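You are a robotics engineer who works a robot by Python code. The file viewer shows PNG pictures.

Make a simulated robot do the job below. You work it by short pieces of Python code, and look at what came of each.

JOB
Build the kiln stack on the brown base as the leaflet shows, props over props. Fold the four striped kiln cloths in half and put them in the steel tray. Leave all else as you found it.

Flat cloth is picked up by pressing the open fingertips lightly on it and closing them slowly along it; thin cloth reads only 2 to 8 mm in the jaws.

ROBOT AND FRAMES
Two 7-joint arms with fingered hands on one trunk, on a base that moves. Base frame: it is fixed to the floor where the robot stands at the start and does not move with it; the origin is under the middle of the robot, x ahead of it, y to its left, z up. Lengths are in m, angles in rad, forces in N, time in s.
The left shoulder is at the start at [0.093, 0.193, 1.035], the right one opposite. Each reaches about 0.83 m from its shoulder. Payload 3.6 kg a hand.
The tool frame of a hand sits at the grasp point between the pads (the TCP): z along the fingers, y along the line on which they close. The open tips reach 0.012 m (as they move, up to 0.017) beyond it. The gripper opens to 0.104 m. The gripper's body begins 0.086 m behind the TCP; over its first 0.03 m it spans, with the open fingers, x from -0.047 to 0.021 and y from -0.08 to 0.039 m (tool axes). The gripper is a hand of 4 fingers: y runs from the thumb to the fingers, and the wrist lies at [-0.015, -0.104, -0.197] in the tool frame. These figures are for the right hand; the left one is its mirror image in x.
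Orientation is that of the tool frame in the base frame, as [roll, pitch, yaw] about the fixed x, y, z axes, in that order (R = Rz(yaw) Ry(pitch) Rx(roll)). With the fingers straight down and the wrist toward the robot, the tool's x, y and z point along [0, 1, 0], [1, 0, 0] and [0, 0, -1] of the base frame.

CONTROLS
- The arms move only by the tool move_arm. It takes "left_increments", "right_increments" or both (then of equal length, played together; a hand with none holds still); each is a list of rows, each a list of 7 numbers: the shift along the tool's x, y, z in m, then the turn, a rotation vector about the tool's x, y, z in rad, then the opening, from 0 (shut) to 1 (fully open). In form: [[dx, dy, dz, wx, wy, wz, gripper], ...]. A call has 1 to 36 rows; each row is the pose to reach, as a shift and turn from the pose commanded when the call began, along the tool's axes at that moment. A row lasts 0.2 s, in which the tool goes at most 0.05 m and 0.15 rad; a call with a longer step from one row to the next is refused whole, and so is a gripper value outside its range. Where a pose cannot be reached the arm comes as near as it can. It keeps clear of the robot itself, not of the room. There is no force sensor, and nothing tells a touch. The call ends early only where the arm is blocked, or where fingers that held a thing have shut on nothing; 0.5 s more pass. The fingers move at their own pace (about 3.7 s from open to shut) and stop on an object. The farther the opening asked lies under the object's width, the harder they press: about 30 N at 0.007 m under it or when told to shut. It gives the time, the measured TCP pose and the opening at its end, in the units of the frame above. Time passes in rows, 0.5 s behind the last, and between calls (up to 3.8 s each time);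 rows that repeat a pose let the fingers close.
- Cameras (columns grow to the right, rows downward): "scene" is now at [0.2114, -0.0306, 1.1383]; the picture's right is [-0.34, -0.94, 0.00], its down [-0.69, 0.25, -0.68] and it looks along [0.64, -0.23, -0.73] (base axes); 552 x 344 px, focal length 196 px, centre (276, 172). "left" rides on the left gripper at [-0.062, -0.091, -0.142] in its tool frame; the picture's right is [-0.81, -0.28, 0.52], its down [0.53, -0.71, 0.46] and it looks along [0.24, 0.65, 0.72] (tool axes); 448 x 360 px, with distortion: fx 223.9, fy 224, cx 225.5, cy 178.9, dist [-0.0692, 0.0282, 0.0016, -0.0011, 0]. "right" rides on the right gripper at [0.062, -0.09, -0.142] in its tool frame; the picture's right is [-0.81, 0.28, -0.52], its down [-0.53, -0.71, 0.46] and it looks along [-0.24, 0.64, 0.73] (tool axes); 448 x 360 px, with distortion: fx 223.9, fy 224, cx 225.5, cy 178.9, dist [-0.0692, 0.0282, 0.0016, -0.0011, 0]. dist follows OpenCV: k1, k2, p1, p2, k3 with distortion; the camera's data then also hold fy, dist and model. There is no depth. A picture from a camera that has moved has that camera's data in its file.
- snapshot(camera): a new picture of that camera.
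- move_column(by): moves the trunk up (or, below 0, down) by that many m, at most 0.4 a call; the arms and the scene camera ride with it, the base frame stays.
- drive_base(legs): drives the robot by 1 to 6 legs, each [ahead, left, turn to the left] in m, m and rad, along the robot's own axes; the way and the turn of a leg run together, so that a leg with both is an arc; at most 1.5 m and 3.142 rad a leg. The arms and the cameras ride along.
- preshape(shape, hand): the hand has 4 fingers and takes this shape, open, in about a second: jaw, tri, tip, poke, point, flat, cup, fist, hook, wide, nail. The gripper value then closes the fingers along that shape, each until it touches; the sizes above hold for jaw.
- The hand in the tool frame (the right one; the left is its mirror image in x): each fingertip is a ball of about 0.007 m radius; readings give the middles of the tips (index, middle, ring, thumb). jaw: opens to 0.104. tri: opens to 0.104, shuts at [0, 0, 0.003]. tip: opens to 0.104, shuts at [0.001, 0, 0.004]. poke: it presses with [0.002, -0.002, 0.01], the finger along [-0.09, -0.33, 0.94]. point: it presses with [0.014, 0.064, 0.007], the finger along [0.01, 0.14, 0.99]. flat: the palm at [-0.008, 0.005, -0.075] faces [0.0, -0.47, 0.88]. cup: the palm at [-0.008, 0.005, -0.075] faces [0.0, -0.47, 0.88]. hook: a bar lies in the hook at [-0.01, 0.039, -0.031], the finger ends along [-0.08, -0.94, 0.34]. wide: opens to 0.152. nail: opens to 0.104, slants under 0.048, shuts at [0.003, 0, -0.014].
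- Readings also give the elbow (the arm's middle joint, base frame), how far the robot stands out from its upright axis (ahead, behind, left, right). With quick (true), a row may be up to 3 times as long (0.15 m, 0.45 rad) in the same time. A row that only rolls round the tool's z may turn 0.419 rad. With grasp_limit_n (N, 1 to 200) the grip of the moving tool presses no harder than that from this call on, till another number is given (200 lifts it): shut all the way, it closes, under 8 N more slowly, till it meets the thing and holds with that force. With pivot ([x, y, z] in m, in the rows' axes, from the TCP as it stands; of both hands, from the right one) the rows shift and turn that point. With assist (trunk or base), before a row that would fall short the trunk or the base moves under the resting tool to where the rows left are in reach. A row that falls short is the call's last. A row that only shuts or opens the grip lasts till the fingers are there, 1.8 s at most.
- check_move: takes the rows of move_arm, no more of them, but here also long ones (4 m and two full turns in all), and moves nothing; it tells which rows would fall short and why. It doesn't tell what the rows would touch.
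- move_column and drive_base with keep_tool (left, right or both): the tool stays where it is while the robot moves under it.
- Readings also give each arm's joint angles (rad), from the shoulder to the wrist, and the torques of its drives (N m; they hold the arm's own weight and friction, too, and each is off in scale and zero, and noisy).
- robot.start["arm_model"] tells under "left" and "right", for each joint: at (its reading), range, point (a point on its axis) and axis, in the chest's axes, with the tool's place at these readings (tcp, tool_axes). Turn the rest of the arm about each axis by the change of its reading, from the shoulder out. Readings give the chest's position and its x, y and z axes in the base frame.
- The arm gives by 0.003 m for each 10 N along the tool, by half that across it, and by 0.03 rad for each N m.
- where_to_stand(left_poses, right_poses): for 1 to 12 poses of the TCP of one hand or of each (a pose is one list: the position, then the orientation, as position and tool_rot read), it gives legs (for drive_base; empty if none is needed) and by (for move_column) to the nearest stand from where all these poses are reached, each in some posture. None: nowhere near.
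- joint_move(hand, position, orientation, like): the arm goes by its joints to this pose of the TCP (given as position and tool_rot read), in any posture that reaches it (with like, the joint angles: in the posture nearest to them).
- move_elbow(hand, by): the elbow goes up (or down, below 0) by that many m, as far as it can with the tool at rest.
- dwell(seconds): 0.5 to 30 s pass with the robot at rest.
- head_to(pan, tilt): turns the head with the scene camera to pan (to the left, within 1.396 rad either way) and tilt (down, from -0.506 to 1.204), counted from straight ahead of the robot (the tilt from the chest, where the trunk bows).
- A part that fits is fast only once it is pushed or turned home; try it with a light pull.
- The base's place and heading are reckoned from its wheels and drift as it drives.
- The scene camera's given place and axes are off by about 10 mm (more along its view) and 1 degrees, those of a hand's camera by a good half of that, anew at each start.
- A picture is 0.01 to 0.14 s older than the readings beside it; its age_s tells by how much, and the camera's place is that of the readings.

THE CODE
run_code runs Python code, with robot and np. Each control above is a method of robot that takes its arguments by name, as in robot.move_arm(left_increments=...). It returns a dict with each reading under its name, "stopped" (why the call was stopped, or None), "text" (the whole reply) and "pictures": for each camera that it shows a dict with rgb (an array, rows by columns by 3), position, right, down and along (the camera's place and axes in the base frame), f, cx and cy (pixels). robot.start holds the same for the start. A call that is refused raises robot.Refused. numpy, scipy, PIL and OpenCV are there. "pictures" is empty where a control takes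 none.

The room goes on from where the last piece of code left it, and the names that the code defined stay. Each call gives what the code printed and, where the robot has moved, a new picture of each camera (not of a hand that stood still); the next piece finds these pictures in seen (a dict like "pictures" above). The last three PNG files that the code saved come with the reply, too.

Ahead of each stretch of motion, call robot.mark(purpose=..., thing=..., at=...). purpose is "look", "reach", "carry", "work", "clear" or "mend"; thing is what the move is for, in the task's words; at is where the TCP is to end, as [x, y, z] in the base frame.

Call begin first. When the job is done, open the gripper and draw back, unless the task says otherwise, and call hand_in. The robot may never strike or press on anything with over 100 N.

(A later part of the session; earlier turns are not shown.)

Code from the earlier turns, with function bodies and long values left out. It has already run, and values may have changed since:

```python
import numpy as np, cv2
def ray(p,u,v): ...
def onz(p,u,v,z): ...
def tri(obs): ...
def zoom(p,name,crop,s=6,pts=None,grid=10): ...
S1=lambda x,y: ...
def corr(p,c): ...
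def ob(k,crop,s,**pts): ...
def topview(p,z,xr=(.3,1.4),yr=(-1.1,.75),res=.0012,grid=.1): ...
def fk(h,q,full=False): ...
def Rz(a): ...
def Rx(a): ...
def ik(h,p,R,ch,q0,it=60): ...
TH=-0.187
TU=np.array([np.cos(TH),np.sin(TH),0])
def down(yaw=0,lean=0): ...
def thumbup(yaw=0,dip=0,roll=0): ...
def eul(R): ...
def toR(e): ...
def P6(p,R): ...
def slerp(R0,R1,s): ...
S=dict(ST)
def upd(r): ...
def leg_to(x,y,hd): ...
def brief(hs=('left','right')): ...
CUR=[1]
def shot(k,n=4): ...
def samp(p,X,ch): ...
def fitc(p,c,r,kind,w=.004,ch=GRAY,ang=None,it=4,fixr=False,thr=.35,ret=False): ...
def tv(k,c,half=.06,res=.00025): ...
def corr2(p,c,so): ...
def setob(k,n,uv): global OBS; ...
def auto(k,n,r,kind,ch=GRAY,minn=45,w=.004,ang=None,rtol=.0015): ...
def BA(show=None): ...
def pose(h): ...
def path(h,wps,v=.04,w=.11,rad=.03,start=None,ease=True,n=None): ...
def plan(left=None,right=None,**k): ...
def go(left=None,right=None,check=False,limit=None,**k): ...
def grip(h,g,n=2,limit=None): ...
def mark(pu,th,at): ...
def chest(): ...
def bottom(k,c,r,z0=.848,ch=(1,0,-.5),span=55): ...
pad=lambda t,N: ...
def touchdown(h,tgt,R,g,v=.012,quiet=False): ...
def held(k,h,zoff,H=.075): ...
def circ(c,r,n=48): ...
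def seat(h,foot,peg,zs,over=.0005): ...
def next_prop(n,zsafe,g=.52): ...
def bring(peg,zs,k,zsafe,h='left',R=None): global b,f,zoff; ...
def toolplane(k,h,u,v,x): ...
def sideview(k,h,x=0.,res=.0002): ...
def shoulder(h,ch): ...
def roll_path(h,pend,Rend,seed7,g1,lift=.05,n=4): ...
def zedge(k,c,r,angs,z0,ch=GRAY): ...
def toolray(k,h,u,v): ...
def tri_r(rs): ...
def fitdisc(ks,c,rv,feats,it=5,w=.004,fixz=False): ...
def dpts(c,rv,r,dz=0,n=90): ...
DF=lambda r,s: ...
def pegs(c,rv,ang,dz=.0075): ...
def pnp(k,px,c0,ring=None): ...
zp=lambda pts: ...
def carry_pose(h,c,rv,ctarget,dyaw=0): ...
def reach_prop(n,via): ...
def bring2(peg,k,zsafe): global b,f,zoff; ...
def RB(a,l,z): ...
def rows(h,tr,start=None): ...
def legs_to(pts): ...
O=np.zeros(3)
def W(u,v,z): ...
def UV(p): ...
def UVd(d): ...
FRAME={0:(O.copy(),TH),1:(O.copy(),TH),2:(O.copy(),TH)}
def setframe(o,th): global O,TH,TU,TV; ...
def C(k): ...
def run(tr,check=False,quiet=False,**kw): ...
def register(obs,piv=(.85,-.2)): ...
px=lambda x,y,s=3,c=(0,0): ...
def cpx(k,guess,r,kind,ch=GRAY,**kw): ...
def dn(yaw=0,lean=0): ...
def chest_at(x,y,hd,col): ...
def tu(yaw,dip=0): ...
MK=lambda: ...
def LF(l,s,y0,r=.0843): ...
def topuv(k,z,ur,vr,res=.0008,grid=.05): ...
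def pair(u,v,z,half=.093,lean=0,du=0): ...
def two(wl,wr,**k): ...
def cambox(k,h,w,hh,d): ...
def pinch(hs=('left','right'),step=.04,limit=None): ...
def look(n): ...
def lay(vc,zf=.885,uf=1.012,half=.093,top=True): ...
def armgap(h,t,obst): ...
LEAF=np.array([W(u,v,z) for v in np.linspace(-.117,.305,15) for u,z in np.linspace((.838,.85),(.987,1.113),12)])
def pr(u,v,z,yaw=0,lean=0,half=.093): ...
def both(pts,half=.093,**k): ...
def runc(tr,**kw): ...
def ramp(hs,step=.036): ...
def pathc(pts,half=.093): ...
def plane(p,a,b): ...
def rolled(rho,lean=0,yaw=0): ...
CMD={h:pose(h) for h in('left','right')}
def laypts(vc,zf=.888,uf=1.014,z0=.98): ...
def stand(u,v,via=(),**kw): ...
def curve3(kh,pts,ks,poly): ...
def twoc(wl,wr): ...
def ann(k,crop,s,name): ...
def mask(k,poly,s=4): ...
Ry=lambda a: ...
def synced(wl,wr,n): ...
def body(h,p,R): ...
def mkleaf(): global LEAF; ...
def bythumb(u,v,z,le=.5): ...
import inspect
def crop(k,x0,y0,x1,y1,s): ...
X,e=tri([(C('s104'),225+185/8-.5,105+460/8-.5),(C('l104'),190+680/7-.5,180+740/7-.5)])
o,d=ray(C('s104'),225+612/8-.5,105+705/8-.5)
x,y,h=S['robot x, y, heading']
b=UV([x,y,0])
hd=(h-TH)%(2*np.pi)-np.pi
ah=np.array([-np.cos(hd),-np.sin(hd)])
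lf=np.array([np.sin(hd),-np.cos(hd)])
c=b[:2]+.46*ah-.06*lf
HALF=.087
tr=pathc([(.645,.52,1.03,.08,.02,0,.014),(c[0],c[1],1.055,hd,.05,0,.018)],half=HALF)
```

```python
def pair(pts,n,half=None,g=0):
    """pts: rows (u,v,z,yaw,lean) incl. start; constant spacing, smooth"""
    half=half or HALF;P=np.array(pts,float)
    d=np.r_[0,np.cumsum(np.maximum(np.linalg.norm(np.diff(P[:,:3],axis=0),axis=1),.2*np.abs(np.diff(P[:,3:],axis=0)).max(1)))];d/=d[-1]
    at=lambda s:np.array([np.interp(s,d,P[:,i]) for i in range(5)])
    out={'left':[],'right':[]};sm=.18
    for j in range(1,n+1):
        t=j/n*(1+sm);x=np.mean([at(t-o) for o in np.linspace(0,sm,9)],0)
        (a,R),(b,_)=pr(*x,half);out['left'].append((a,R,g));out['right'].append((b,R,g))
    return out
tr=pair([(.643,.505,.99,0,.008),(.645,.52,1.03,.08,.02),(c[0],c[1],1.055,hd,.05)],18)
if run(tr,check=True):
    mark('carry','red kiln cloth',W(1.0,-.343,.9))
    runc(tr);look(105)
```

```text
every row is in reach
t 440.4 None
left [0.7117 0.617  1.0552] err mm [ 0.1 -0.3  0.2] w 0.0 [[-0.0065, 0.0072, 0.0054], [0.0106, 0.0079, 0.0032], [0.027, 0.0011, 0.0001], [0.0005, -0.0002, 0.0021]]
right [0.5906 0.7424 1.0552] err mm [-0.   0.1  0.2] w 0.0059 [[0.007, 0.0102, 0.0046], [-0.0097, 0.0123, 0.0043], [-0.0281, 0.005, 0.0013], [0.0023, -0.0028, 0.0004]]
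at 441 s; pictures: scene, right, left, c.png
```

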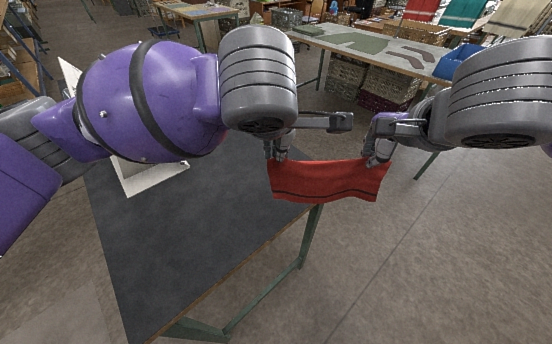

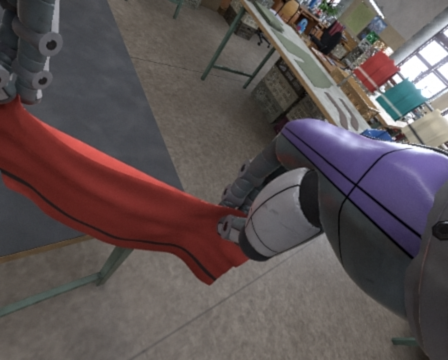

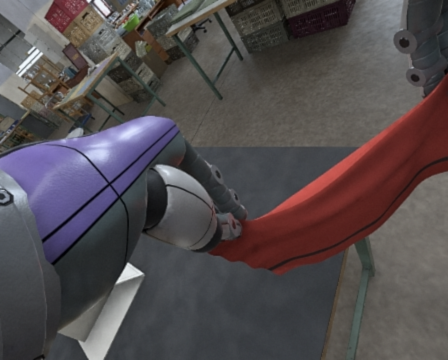

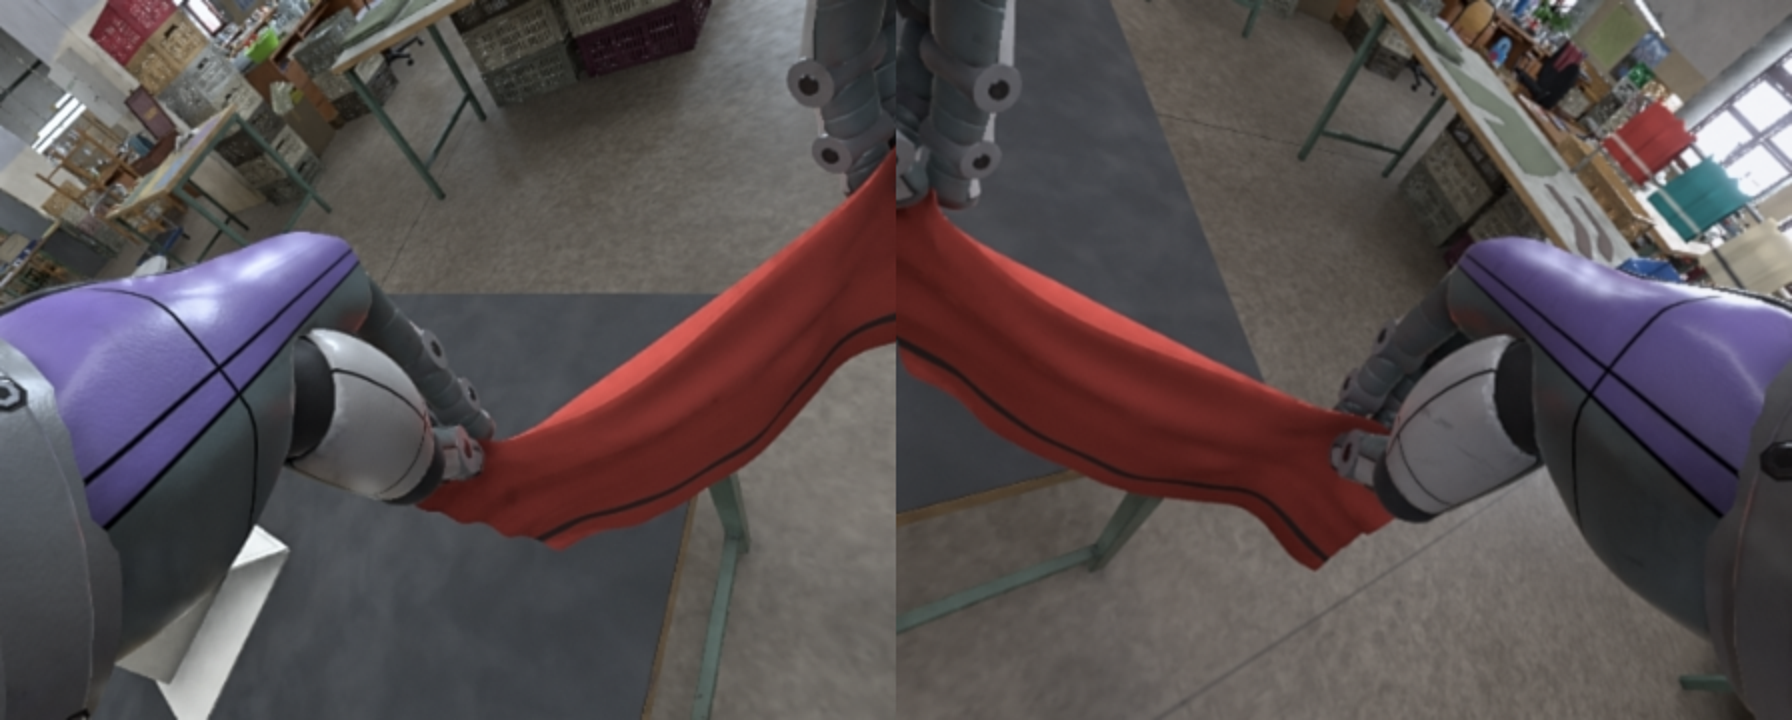

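```python
r=upd(robot.drive_base(legs=legs_to([(1.58,.85,np.pi)])))
CUR[0]=max(FRAME)+1;FRAME[CUR[0]]=(O.copy(),TH)
for h in('left','right'): CMD[h]=pose(h)
x,y,h=S['robot x, y, heading'];print('base UV',UV([x,y,0]).round(3),'hd',round((h-TH)%(2*np.pi)-np.pi,4),r['stopped'])
brief()
for h in('left','right'): print(S[h+'_fingertips'])
look(106)
```

```text
base UV [1.578 0.85  0.   ] hd 0.0067 None
t 444.2 stopped None base [1.7032, 0.5347, 2.958] chest [1.6673, 0.5425, 1.2344]
left UV [1.1194 0.8193 1.0548] rot [3.091, 0.002, -1.752] w 0.0 q [1.723, 0.513, -1.25, 2.194, 0.789, -1.831, 1.438] elbow [1.25 0.53 1.17]
right UV [1.1178 0.9932 1.0544] rot [3.089, -0.002, -1.756] w 0.0059 q [2.229, 0.967, -1.792, 2.327, 0.981, -1.342, 1.461] elbow [1.33 1.28 1.27]
[[-0.0065, 0.0072, 0.0054], [0.0111, 0.0073, 0.0032], [0.027, 0.0011, 0.0001], [0.002, -0.0011, 0.0016]]
[[0.007, 0.0102, 0.0046], [-0.0097, 0.0123, 0.0043], [-0.0281, 0.005, 0.0013], [0.0023, -0.0028, 0.0004]]
at 446 s; pictures: scene, right, left, c.png
```

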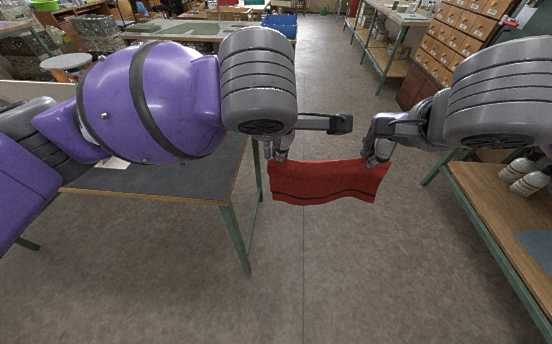

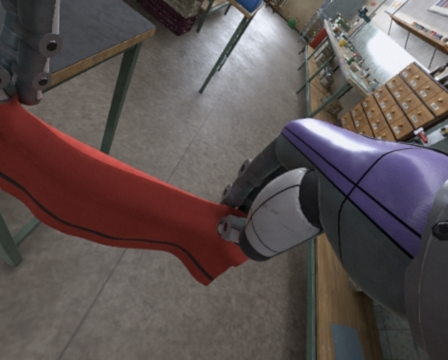

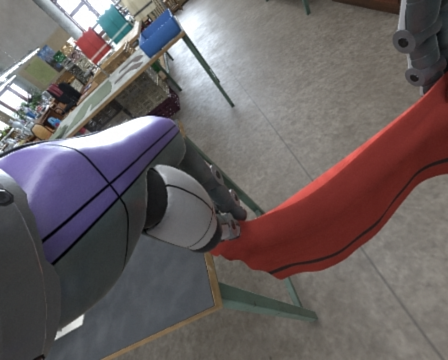

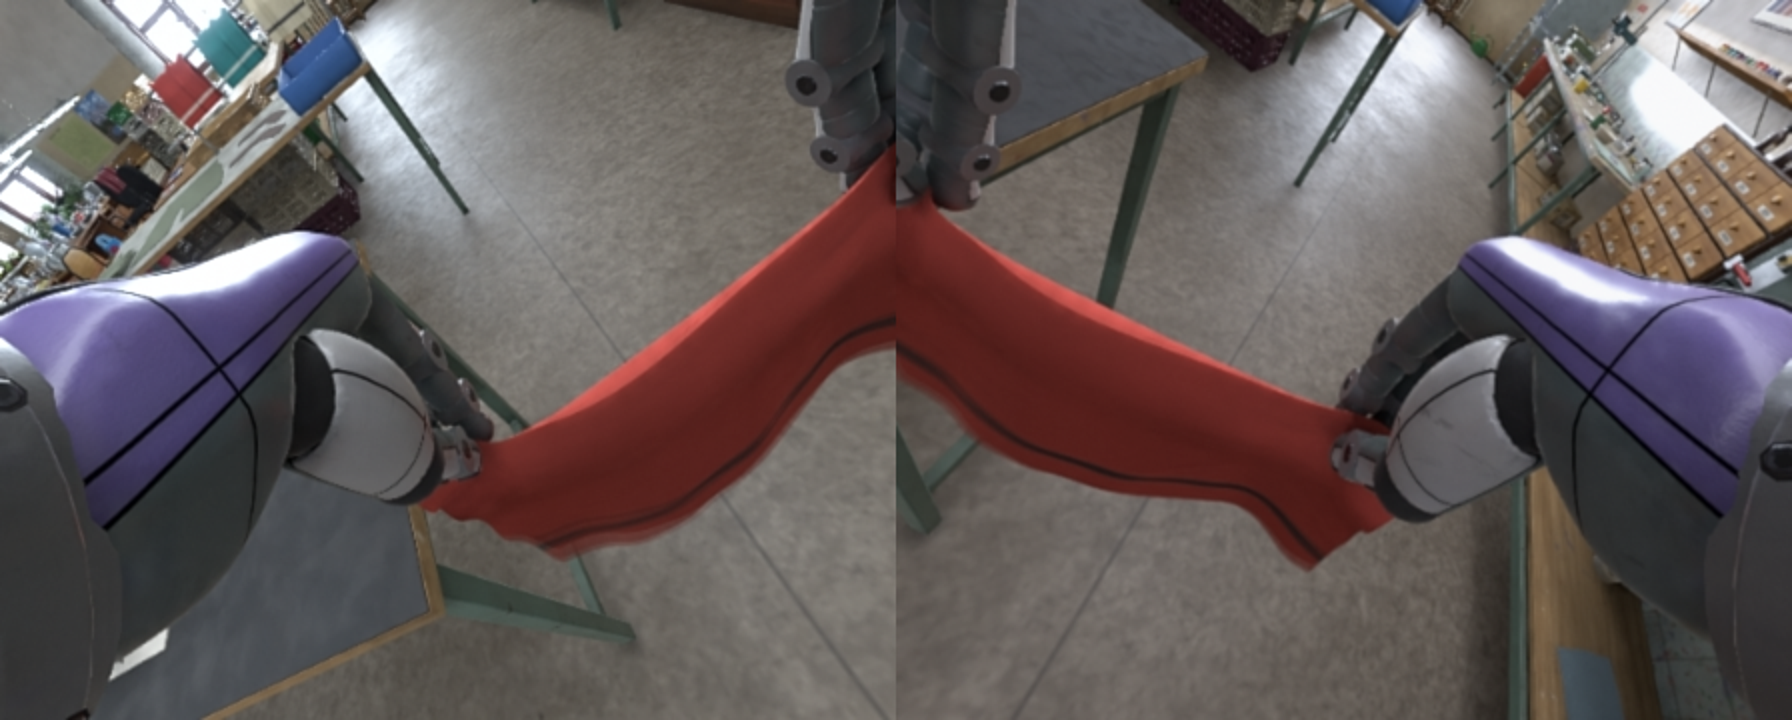

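```python
pts=[W(1.115,v,.849) for v in np.arange(0,.656,.015)]+[W(u,.655,.849) for u in np.arange(.493,1.116,.015)]
zoom(C('s106'),'a.png',(40,120,300,260),s=5,pts=np.array(pts))
for px in [(229.5,200.5),(62,187.5)]: print(UV(onz(C('s106'),*px,.849)))
```

```text
[1.1012 0.6728 0.849 ]
[1.1068 0.1533 0.849 ]
at 446 s; pictures: a.png
```

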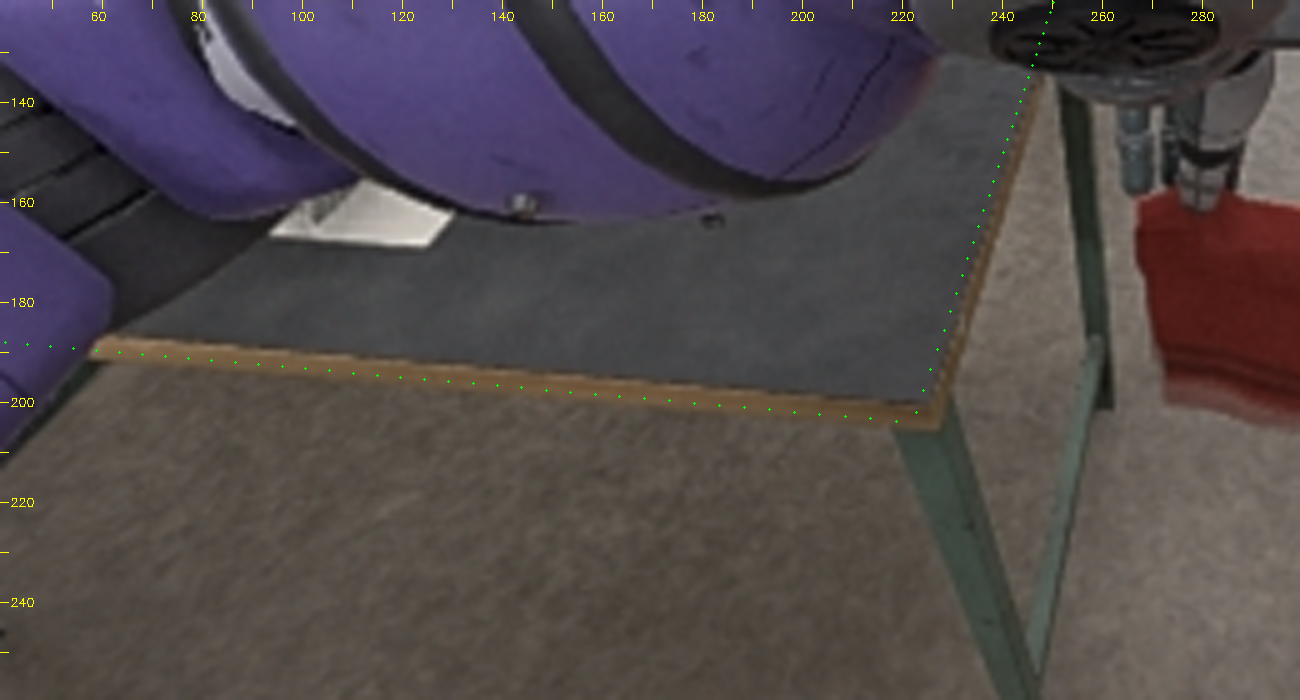

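```python
cp,cR=chest();x,y,h=S['robot x, y, heading'];b0=np.array([x,y,0])
for bu in (1.56,1.54,1.52,1.50):
    ch=(cp-b0+W(bu,-.405,0),cR);o=[]
    for hh in('left','right'):
        q=np.array(S[hh+'_joint angles']);es=[]
        for u,z,le in [(1.0,1.05,.15),(.89,1.02,.3),(.895,.98,.3),(.95,.95,.35),(1.0,.9,.45),(1.01,.89,.2),(.93,.88,.5)]:
            p,R=pr(u,-.343,z,0,le,HALF)[hh=='right'];q,e,el=ik(hh,p,R,ch,q);es.append(round(e*1000,1))
        o.append([float(e) for e in es])
    print(bu,o)
```

```text
1.56 [[0.0, 0.0, 0.0, 0.2, 0.0, 0.0, 0.0], [0.0, 0.0, 0.0, 0.0, 0.0, 0.0, 0.0]]
1.54 [[0.0, 0.0, 0.0, 0.2, 0.0, 0.0, 0.0], [0.0, 0.0, 0.0, 0.0, 0.0, 0.0, 0.0]]
1.52 [[0.0, 0.0, 0.0, 0.2, 0.0, 0.0, 0.0], [0.0, 0.0, 0.0, 0.0, 0.0, 0.0, 0.0]]
1.5 [[0.0, 0.0, 0.0, 0.0, 0.0, 0.0, 0.0], [0.0, 0.0, 0.0, 0.0, 0.0, 0.0, 0.0]]
at 446 s; pictures: none, as the robot has not moved
```

```python
stand(1.56,-.405)
brief()
for h in('left','right'): print(S[h+'_fingertips'])
look(107)
rim=[W(u,v,.903) for u in (.864,1.081) for v in np.arange(-.498,-.14,.012)]+[W(u,v,.903) for v in (-.498,-.141) for u in np.arange(.864,1.082,.012)]
zoom(C('l107'),'a.png',(0,0,448,360),s=3,pts=np.array(rim))
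zoom(C('r107'),'b.png',(0,0,448,360),s=3,pts=np.array(rim))
zoom(C('s107'),'c.png',(150,60,450,260),s=4,pts=np.array(rim));
```

```text
base UV [ 1.545 -0.373  0.   ] hd -0.0213 None
t 457.0 stopped None base [1.4397, -0.6594, 2.93] chest [1.4032, -0.6522, 1.2344]
left UV [ 1.085  -0.3886  1.055 ] rot [3.091, 0.002, -1.789] w 0.0 q [1.723, 0.513, -1.25, 2.194, 0.789, -1.831, 1.438] elbow [ 1.2  -0.68  1.17]
right UV [ 1.0898 -0.2148  1.0548] rot [3.089, -0.002, -1.792] w 0.0059 q [2.229, 0.967, -1.792, 2.327, 0.981, -1.342, 1.461] elbow [1.31 0.07 1.27]
[[-0.0065, 0.0072, 0.0054], [0.0111, 0.0073, 0.0032], [0.027, 0.0011, 0.0001], [0.002, -0.0011, 0.0016]]
[[0.007, 0.0102, 0.0046], [-0.0097, 0.0123, 0.0043], [-0.0281, 0.005, 0.0013], [0.0023, -0.0028, 0.0004]]
at 457 s; pictures: scene, right, left, a.png, b.png, c.png
```

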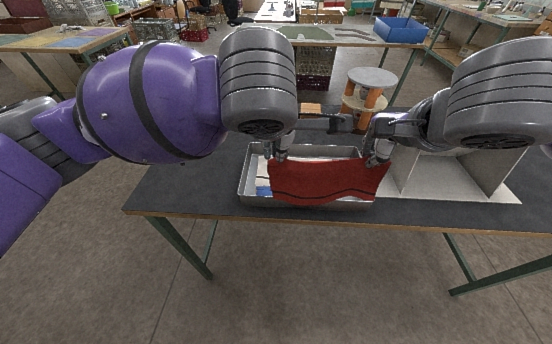

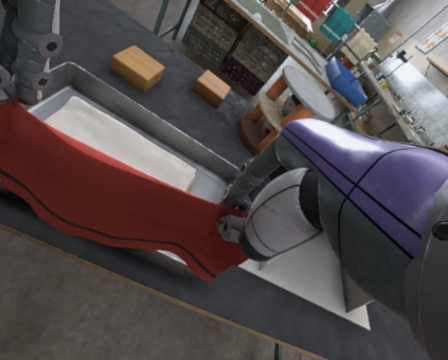

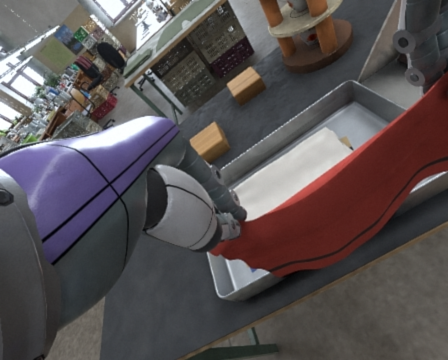

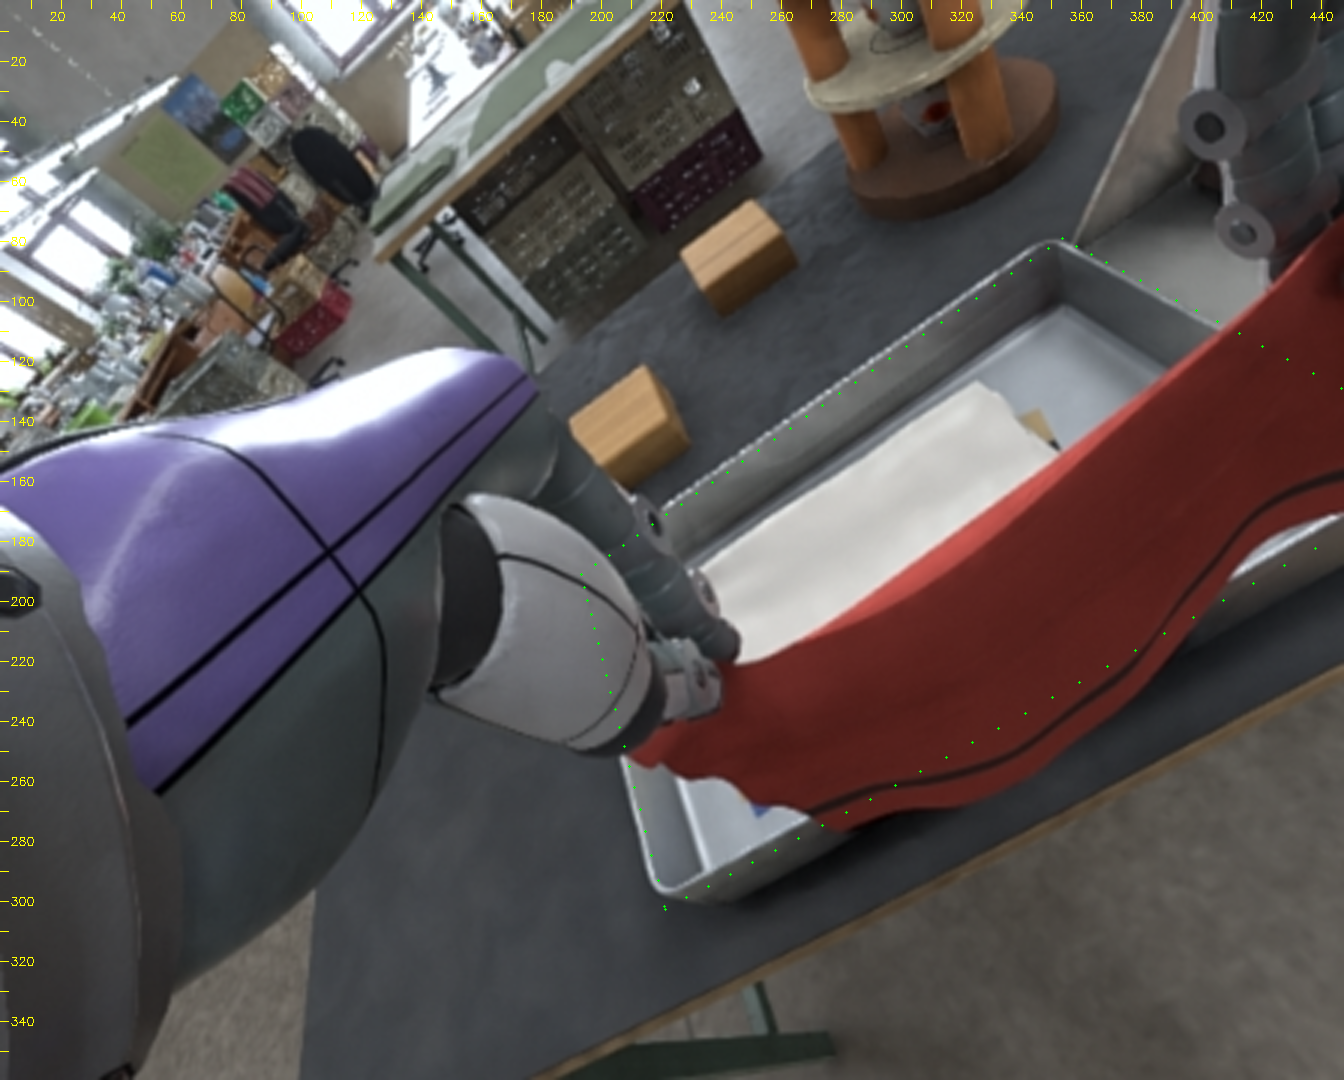

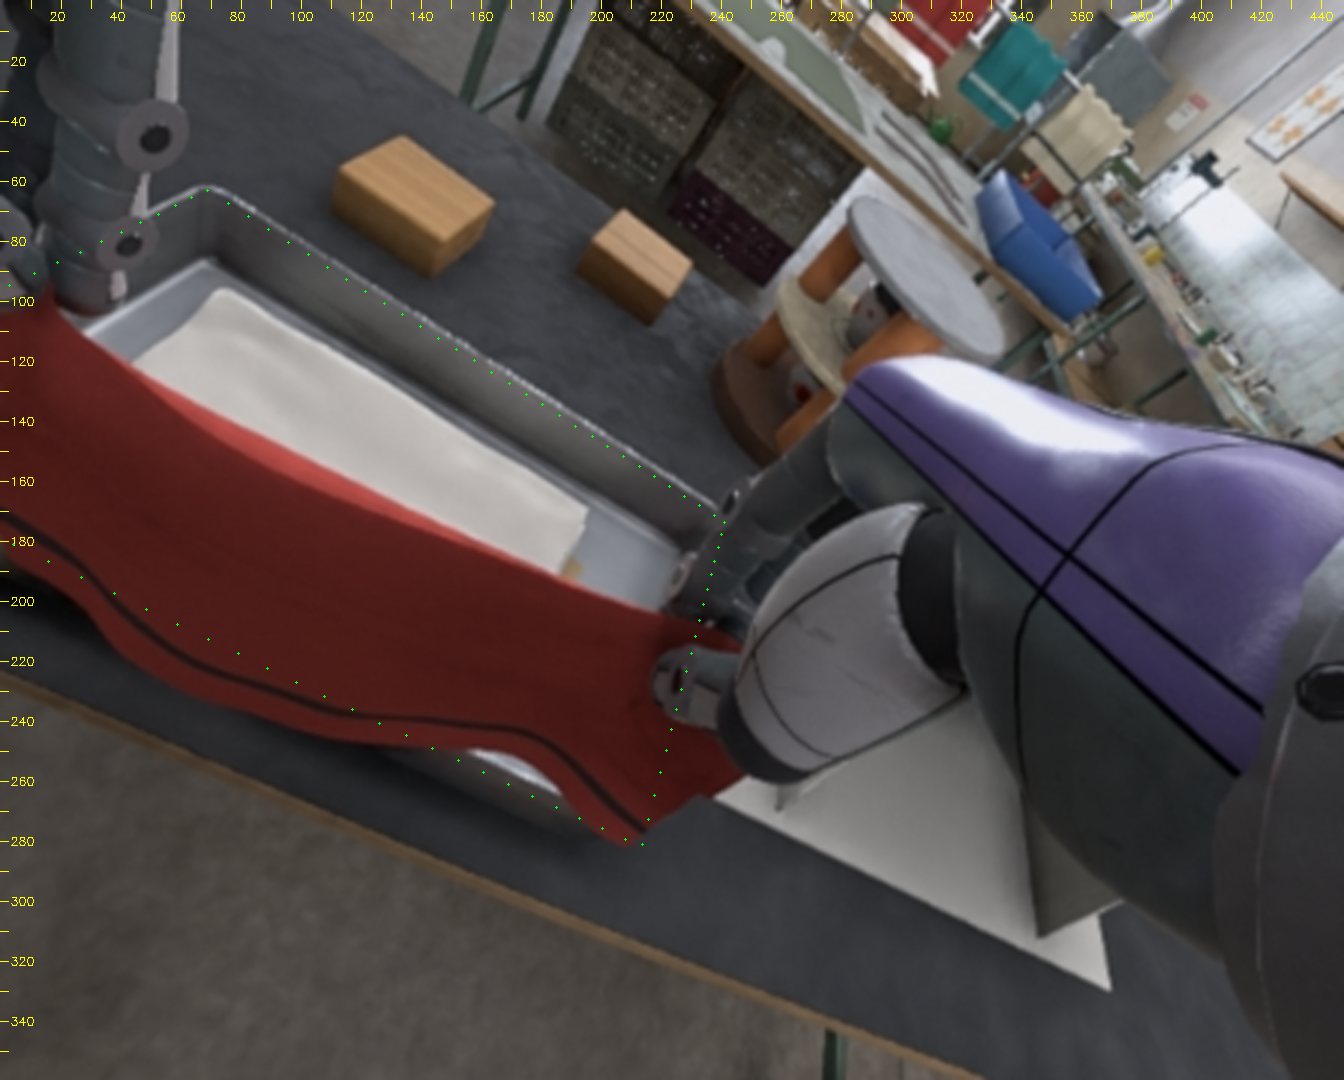

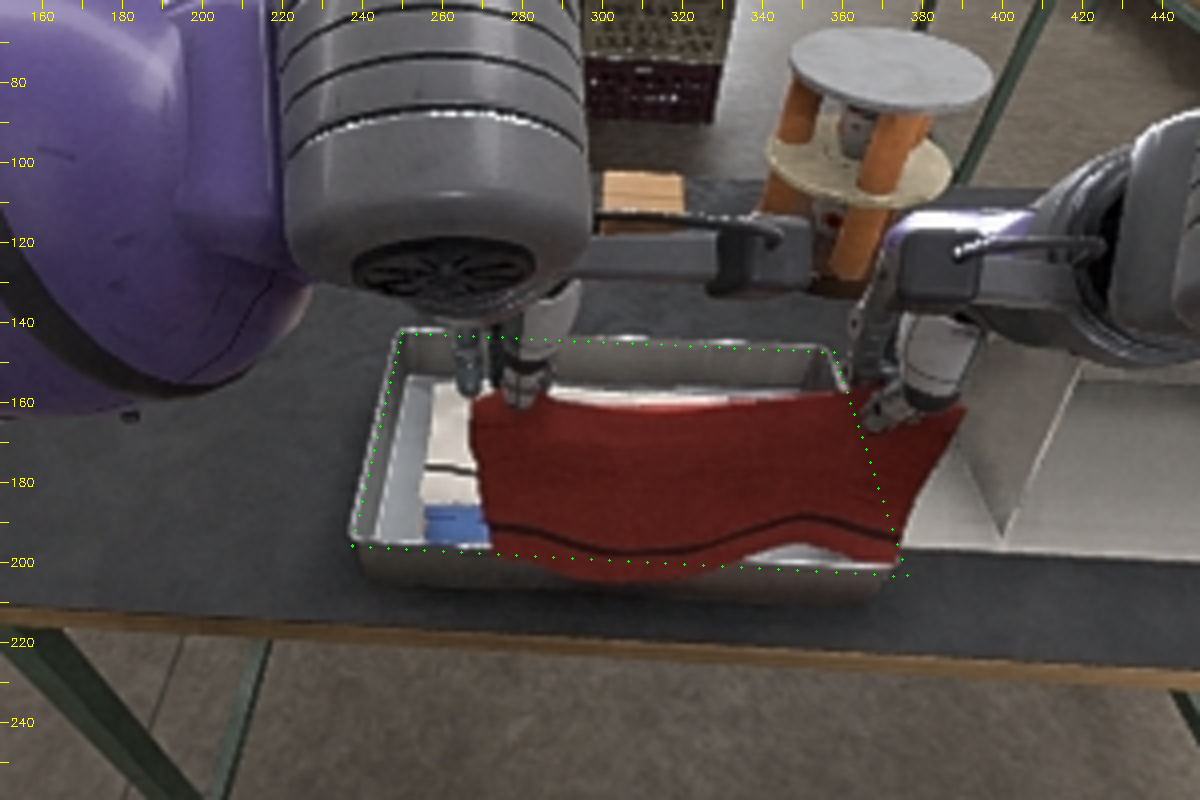

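```python
setframe(O-.004*TU,TH);mkleaf()
for h in('left','right'): print(h,UV(pose(h)[0]).round(4))
X,e=tri([(C('s107'),150+492/4-.5,60+545/4-.5),(C('l107'),845/3-.5,829/3-.5)]);print('near left',UV(X),e)
X,e=tri([(C('s107'),150+894/4-.5,60+566/4-.5),(C('r107'),628/3-.5,847/3-.5)]);print('near right',UV(X),e)
X,e=tri([(C('l107'),975/3-.5,382/3-.5),(C('r107'),586/3-.5,508/3-.5)]);print('white fold right',UV(X),e)
# lower edge and stripe from the two hand cameras
def curve3(ka,pa,kb,pb):
    pb=np.array(pb,float);t=np.linspace(0,len(pb)-1,400);B=np.c_[np.interp(t,np.arange(len(pb)),pb[:,0]),np.interp(t,np.arange(len(pb)),pb[:,1])]
    for a in pa:
        res=[tri([(C(ka),*a),(C(kb),*b)]) for b in B];i=np.argmin([np.abs(np.array(r[1])).sum() for r in res]);print(UV(res[i][0]).round(3),res[i][1])
sl=[(812/3,813/3),(900/3,785/3),(1000/3,760/3),(1100/3,690/3),(1180/3,605/3),(1260/3,512/3),(1340/3,480/3)]
ss=[(150+x/4-.5,60+y/4-.5) for x,y in [(488,526),(540,536),(600,550),(660,552),(720,540),(770,523),(800,516),(840,524),(896,538)]]
curve3('l107',sl,'s107',ss)
```

```text
left [ 1.089  -0.3886  1.055 ]
right [ 1.0938 -0.2148  1.0548]
near left [ 1.0967 -0.4025  0.9269] [array([1. , 0.7]), array([-2.7, -0.2])]
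near right [ 1.0976 -0.1621  0.932 ] [array([0.6, 0. ]), array([-0.9, -0.5])]
white fold right [ 0.8956 -0.2249  0.8732] [array([0., 0.]), array([ 0., -0.])]
[ 1.094 -0.404  0.945] [array([0.1, 0. ]), array([-0., -0.])]
[ 1.1   -0.37   0.945] [array([-0.2,  0. ]), array([0.1, 0. ])]
[ 1.111 -0.336  0.951] [array([-0.1,  0. ]), array([0., 0.])]
[ 1.107 -0.297  0.951] [array([ 0.1, -0. ]), array([-0., -0.])]
[ 1.098 -0.262  0.956] [array([ 0., -0.]), array([-0.,  0.])]
[ 1.088 -0.228  0.963] [array([-0.,  0.]), array([ 0., -0.])]
[ 1.093 -0.207  0.964] [array([-0.1,  0.1]), array([ 0., -0.])]
at 457 s; pictures: none, as the robot has not moved
```

```python
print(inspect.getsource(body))
a,b_=UV(CMD['left'][0]),UV(CMD['right'][0]);c0=(a+b_)/2;yaw0=-np.arctan2(b_[0]-a[0],b_[1]-a[1]);print(c0,yaw0,np.linalg.norm(a-b_)/2)
print([np.round(x[0]-CMD[h][0],4) for x,h in zip(pr(*c0,yaw0,.05,HALF),('left','right'))])
VC=-.352
P1=[(*c0,yaw0,.05),(1.03,VC,1.052,0,.12),(.90,VC,1.04,0,.28),(.884,VC,1.008,0,.3)]
P2=[P1[-1],(.915,VC,.988,0,.33),(.955,VC,.958,0,.37),(.988,VC,.924,0,.4),(1.005,VC,.9,0,.4)]
t1=pair(P1,15);t2=pair(P2,13)
RIM=np.array([W(u,v,.903) for u in (.864,1.081) for v in np.arange(-.498,-.14,.005)]+[W(u,v,.903) for v in (-.498,-.141) for u in np.arange(.864,1.082,.005)])
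print(run(t1,check=True))
print([float(x[0]) for x in armgap('right',t1['right']+t2['right'],LEAF)])
for h in('left','right'):
    print(h,[round(float(np.linalg.norm(np.array(body(h,p,R))[:,None]-RIM[None],axis=2).min()),3) for p,R,g in t2[h]])
```

```text
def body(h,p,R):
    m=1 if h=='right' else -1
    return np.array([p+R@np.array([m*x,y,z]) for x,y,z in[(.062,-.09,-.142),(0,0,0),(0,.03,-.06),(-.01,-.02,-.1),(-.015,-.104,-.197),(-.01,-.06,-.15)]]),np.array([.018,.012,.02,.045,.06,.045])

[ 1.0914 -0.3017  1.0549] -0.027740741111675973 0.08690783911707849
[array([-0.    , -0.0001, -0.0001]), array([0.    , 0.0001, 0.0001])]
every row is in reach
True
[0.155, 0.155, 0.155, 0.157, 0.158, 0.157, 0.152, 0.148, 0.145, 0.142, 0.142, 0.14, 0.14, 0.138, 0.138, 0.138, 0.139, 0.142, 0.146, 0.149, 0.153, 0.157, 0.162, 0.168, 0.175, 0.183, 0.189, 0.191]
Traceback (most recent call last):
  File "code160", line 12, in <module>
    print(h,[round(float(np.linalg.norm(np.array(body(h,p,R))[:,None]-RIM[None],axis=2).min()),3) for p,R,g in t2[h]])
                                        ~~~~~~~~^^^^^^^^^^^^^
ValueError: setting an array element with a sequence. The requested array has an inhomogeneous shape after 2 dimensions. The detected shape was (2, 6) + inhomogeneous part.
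at 457 s; pictures: scene
```

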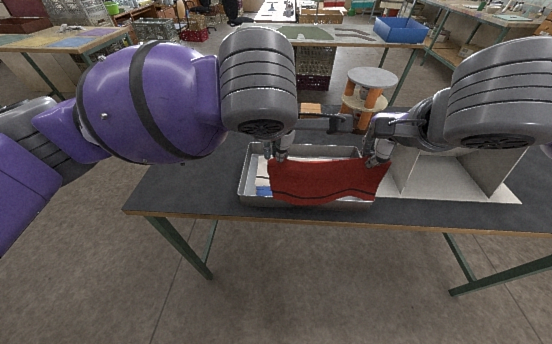

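```python
def rimgap(h,t):
    o=[]
    for p,R,g in t:
        B,rad=body(h,p,R);o.append(round(float((np.linalg.norm(B[:,None]-RIM[None],axis=2).min(1)-rad).min()),3))
    return o
g=[rimgap(h,t2[h]) for h in('left','right')];print(g)
if min(map(min,g))>.008:
    mark('carry','red kiln cloth',t2['right'][-1][0])
    runc(t1);look(108)
```

```text
[[0.093, 0.09, 0.088, 0.087, 0.081, 0.074, 0.067, 0.061, 0.055, 0.051, 0.048, 0.042, 0.038], [0.093, 0.09, 0.088, 0.087, 0.087, 0.09, 0.094, 0.096, 0.081, 0.067, 0.052, 0.042, 0.038]]
t 460.5 None
left [ 0.8841 -0.4389  1.0082] err mm [0.1 0.1 0.2] w 0.0 [[-0.0067, 0.008, 0.0052], [0.0111, 0.0073, 0.0032], [0.027, 0.0011, 0.0001], [0.002, -0.0011, 0.0016]]
right [ 0.8844 -0.2654  1.0075] err mm [ 0.4 -0.4 -0.5] w 0.0059 [[0.007, 0.0102, 0.0046], [-0.0097, 0.0123, 0.0043], [-0.0281, 0.005, 0.0013], [0.0023, -0.0028, 0.0004]]
at 461 s; pictures: scene, right, left, c.png
```

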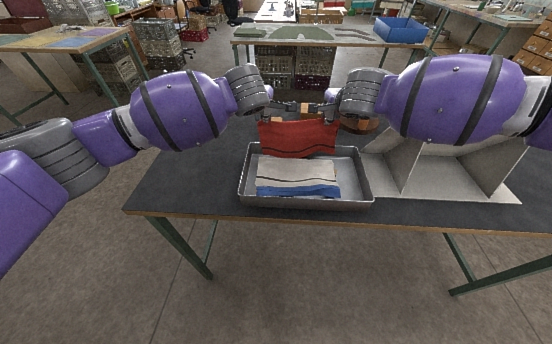

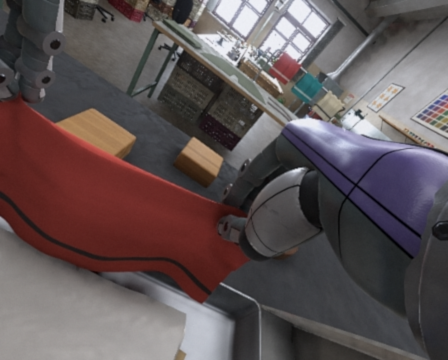

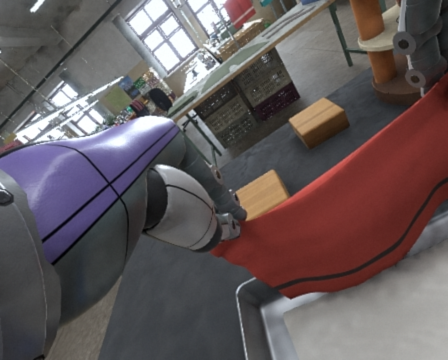

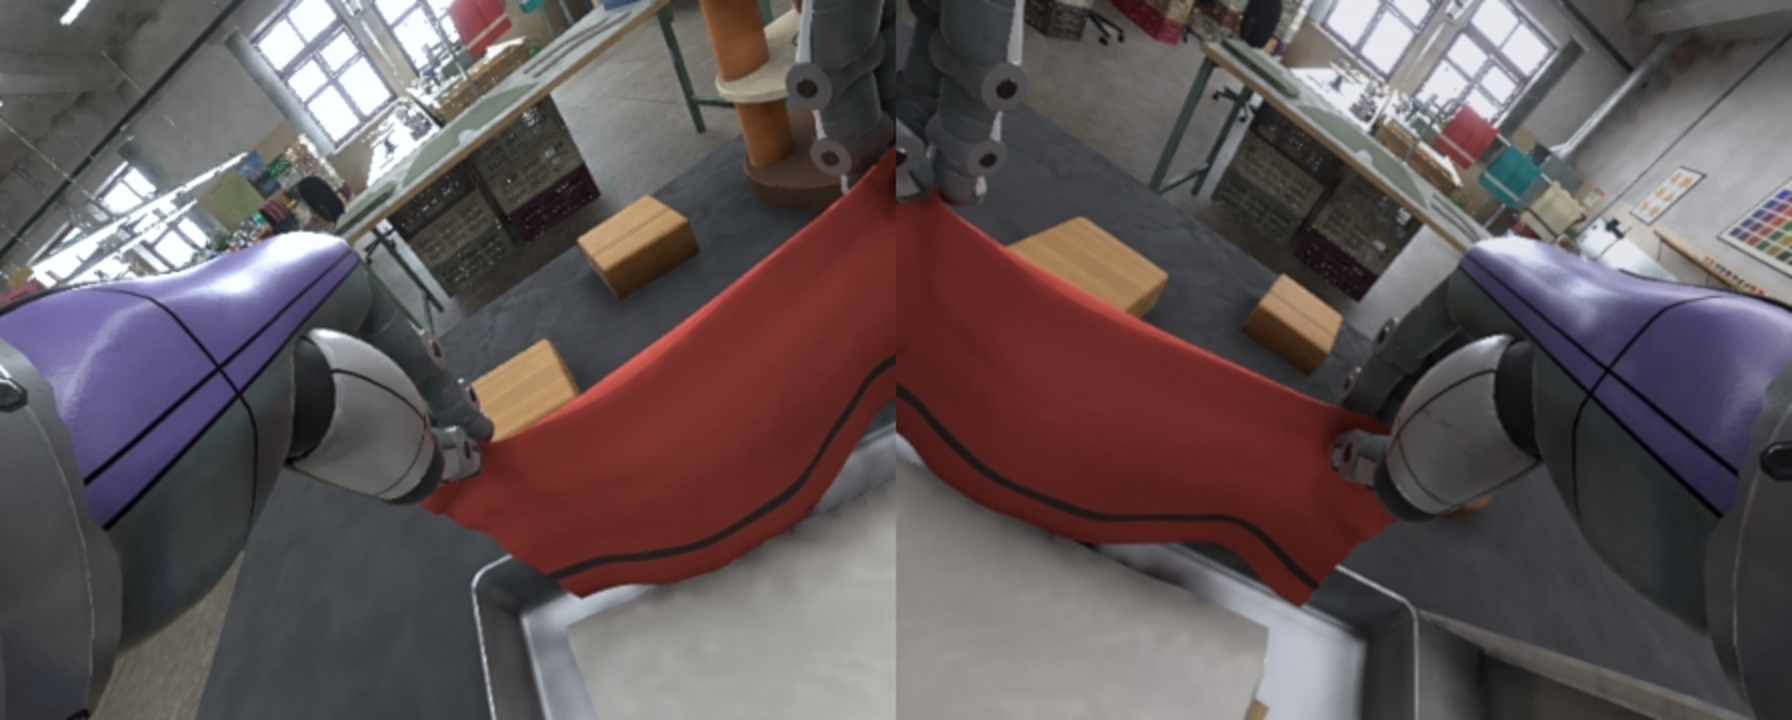

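```python
zoom(C('s108'),'a.png',(230,100,390,215),s=8);
el=[(583/2,598/2),(620/2,586/2),(680/2,582/2),(740/2,558/2),(800/2,523/2),(840/2,470/2),(890/2,408/2)]
er=[((x-896)/2,y/2) for x,y in [(897,432),(930,468),(980,505),(1040,530),(1090,545),(1150,542),(1230,548),(1262,575),(1300,605)]]
curve3('l108',el[2:],'r108',er)
```

```text
[ 0.836 -0.411  0.729] [array([-0.2, -0.4]), array([-0.4,  0.4])]
[ 0.929 -0.373  0.938] [array([-0., -0.]), array([-0.,  0.])]
[ 0.965 -0.365  1.024] [array([-0., -0.]), array([-0.,  0.])]
[ 0.887 -0.31   0.879] [array([-0., -0.]), array([-0.,  0.])]
[ 0.875 -0.275  0.885] [array([-0., -0.]), array([-0.,  0.])]
at 461 s; pictures: a.png
```

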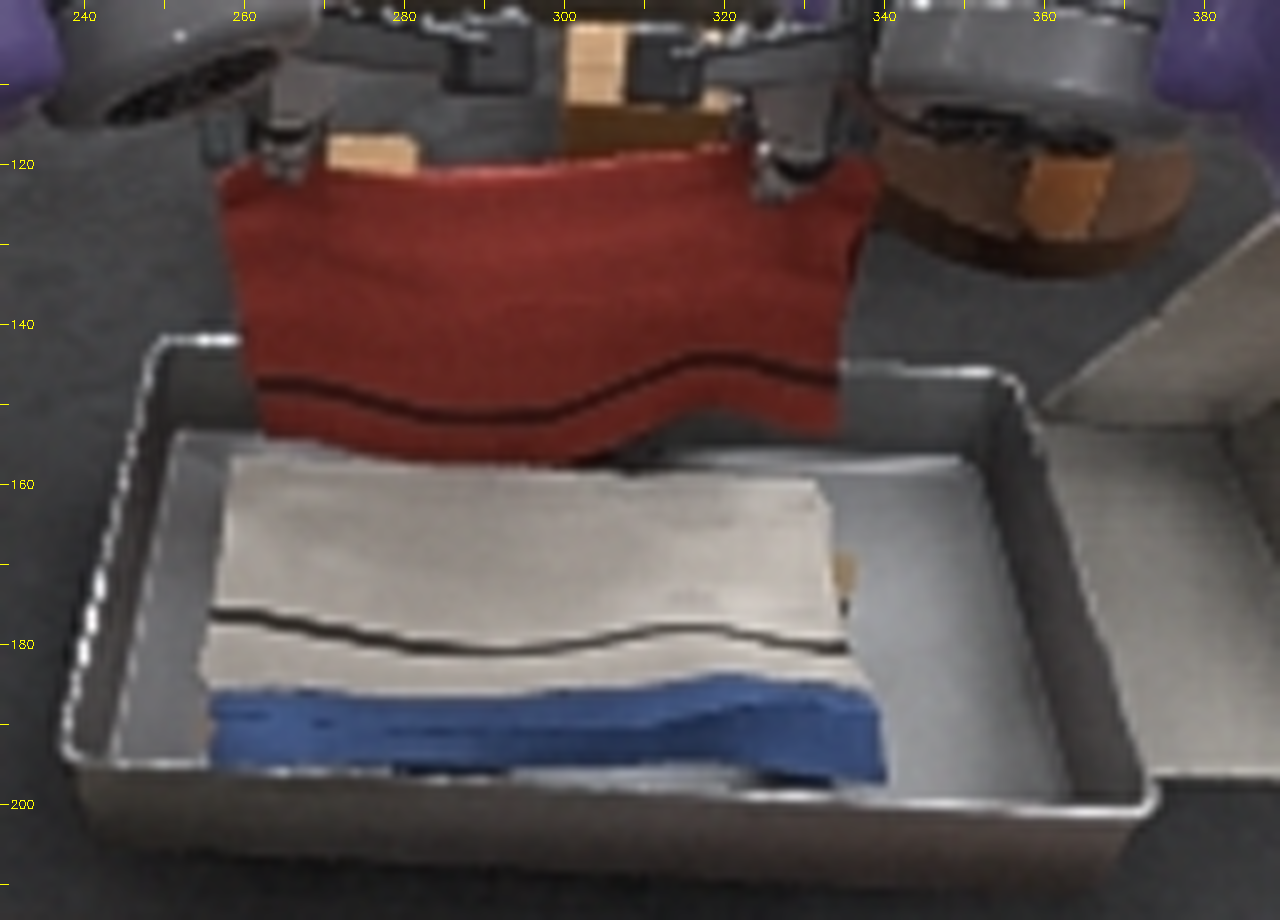

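```python
P2=[P1[-1],(.908,VC-.004,.989,0,.33),(.954,VC-.005,.956,0,.38),(.989,VC-.005,.923,0,.42),(1.009,VC-.005,.9,0,.45)]
t2=pair(P2,14)
print([min(rimgap(h,t2[h])) for h in t2])
if run(t2,check=True):
    mark('work','red kiln cloth',t2['right'][-1][0])
    runc(t2);look(109);zoom(C('s109'),'a.png',(230,110,390,215),s=8)
```

```text
[0.034, 0.034]
every row is in reach
t 464.2 None
left [ 1.0088 -0.4437  0.9004] err mm [-0.2  0.3  0.4] w 0.0 [[-0.0067, 0.008, 0.0052], [0.0111, 0.0073, 0.0032], [0.027, 0.0011, 0.0001], [0.002, -0.0011, 0.0016]]
right [ 1.009  -0.27    0.9001] err mm [0.  0.  0.1] w 0.0059 [[0.007, 0.0102, 0.0046], [-0.0097, 0.0123, 0.0043], [-0.0281, 0.005, 0.0013], [0.0023, -0.0028, 0.0004]]
at 464 s; pictures: scene, right, left, c.png, a.png
```

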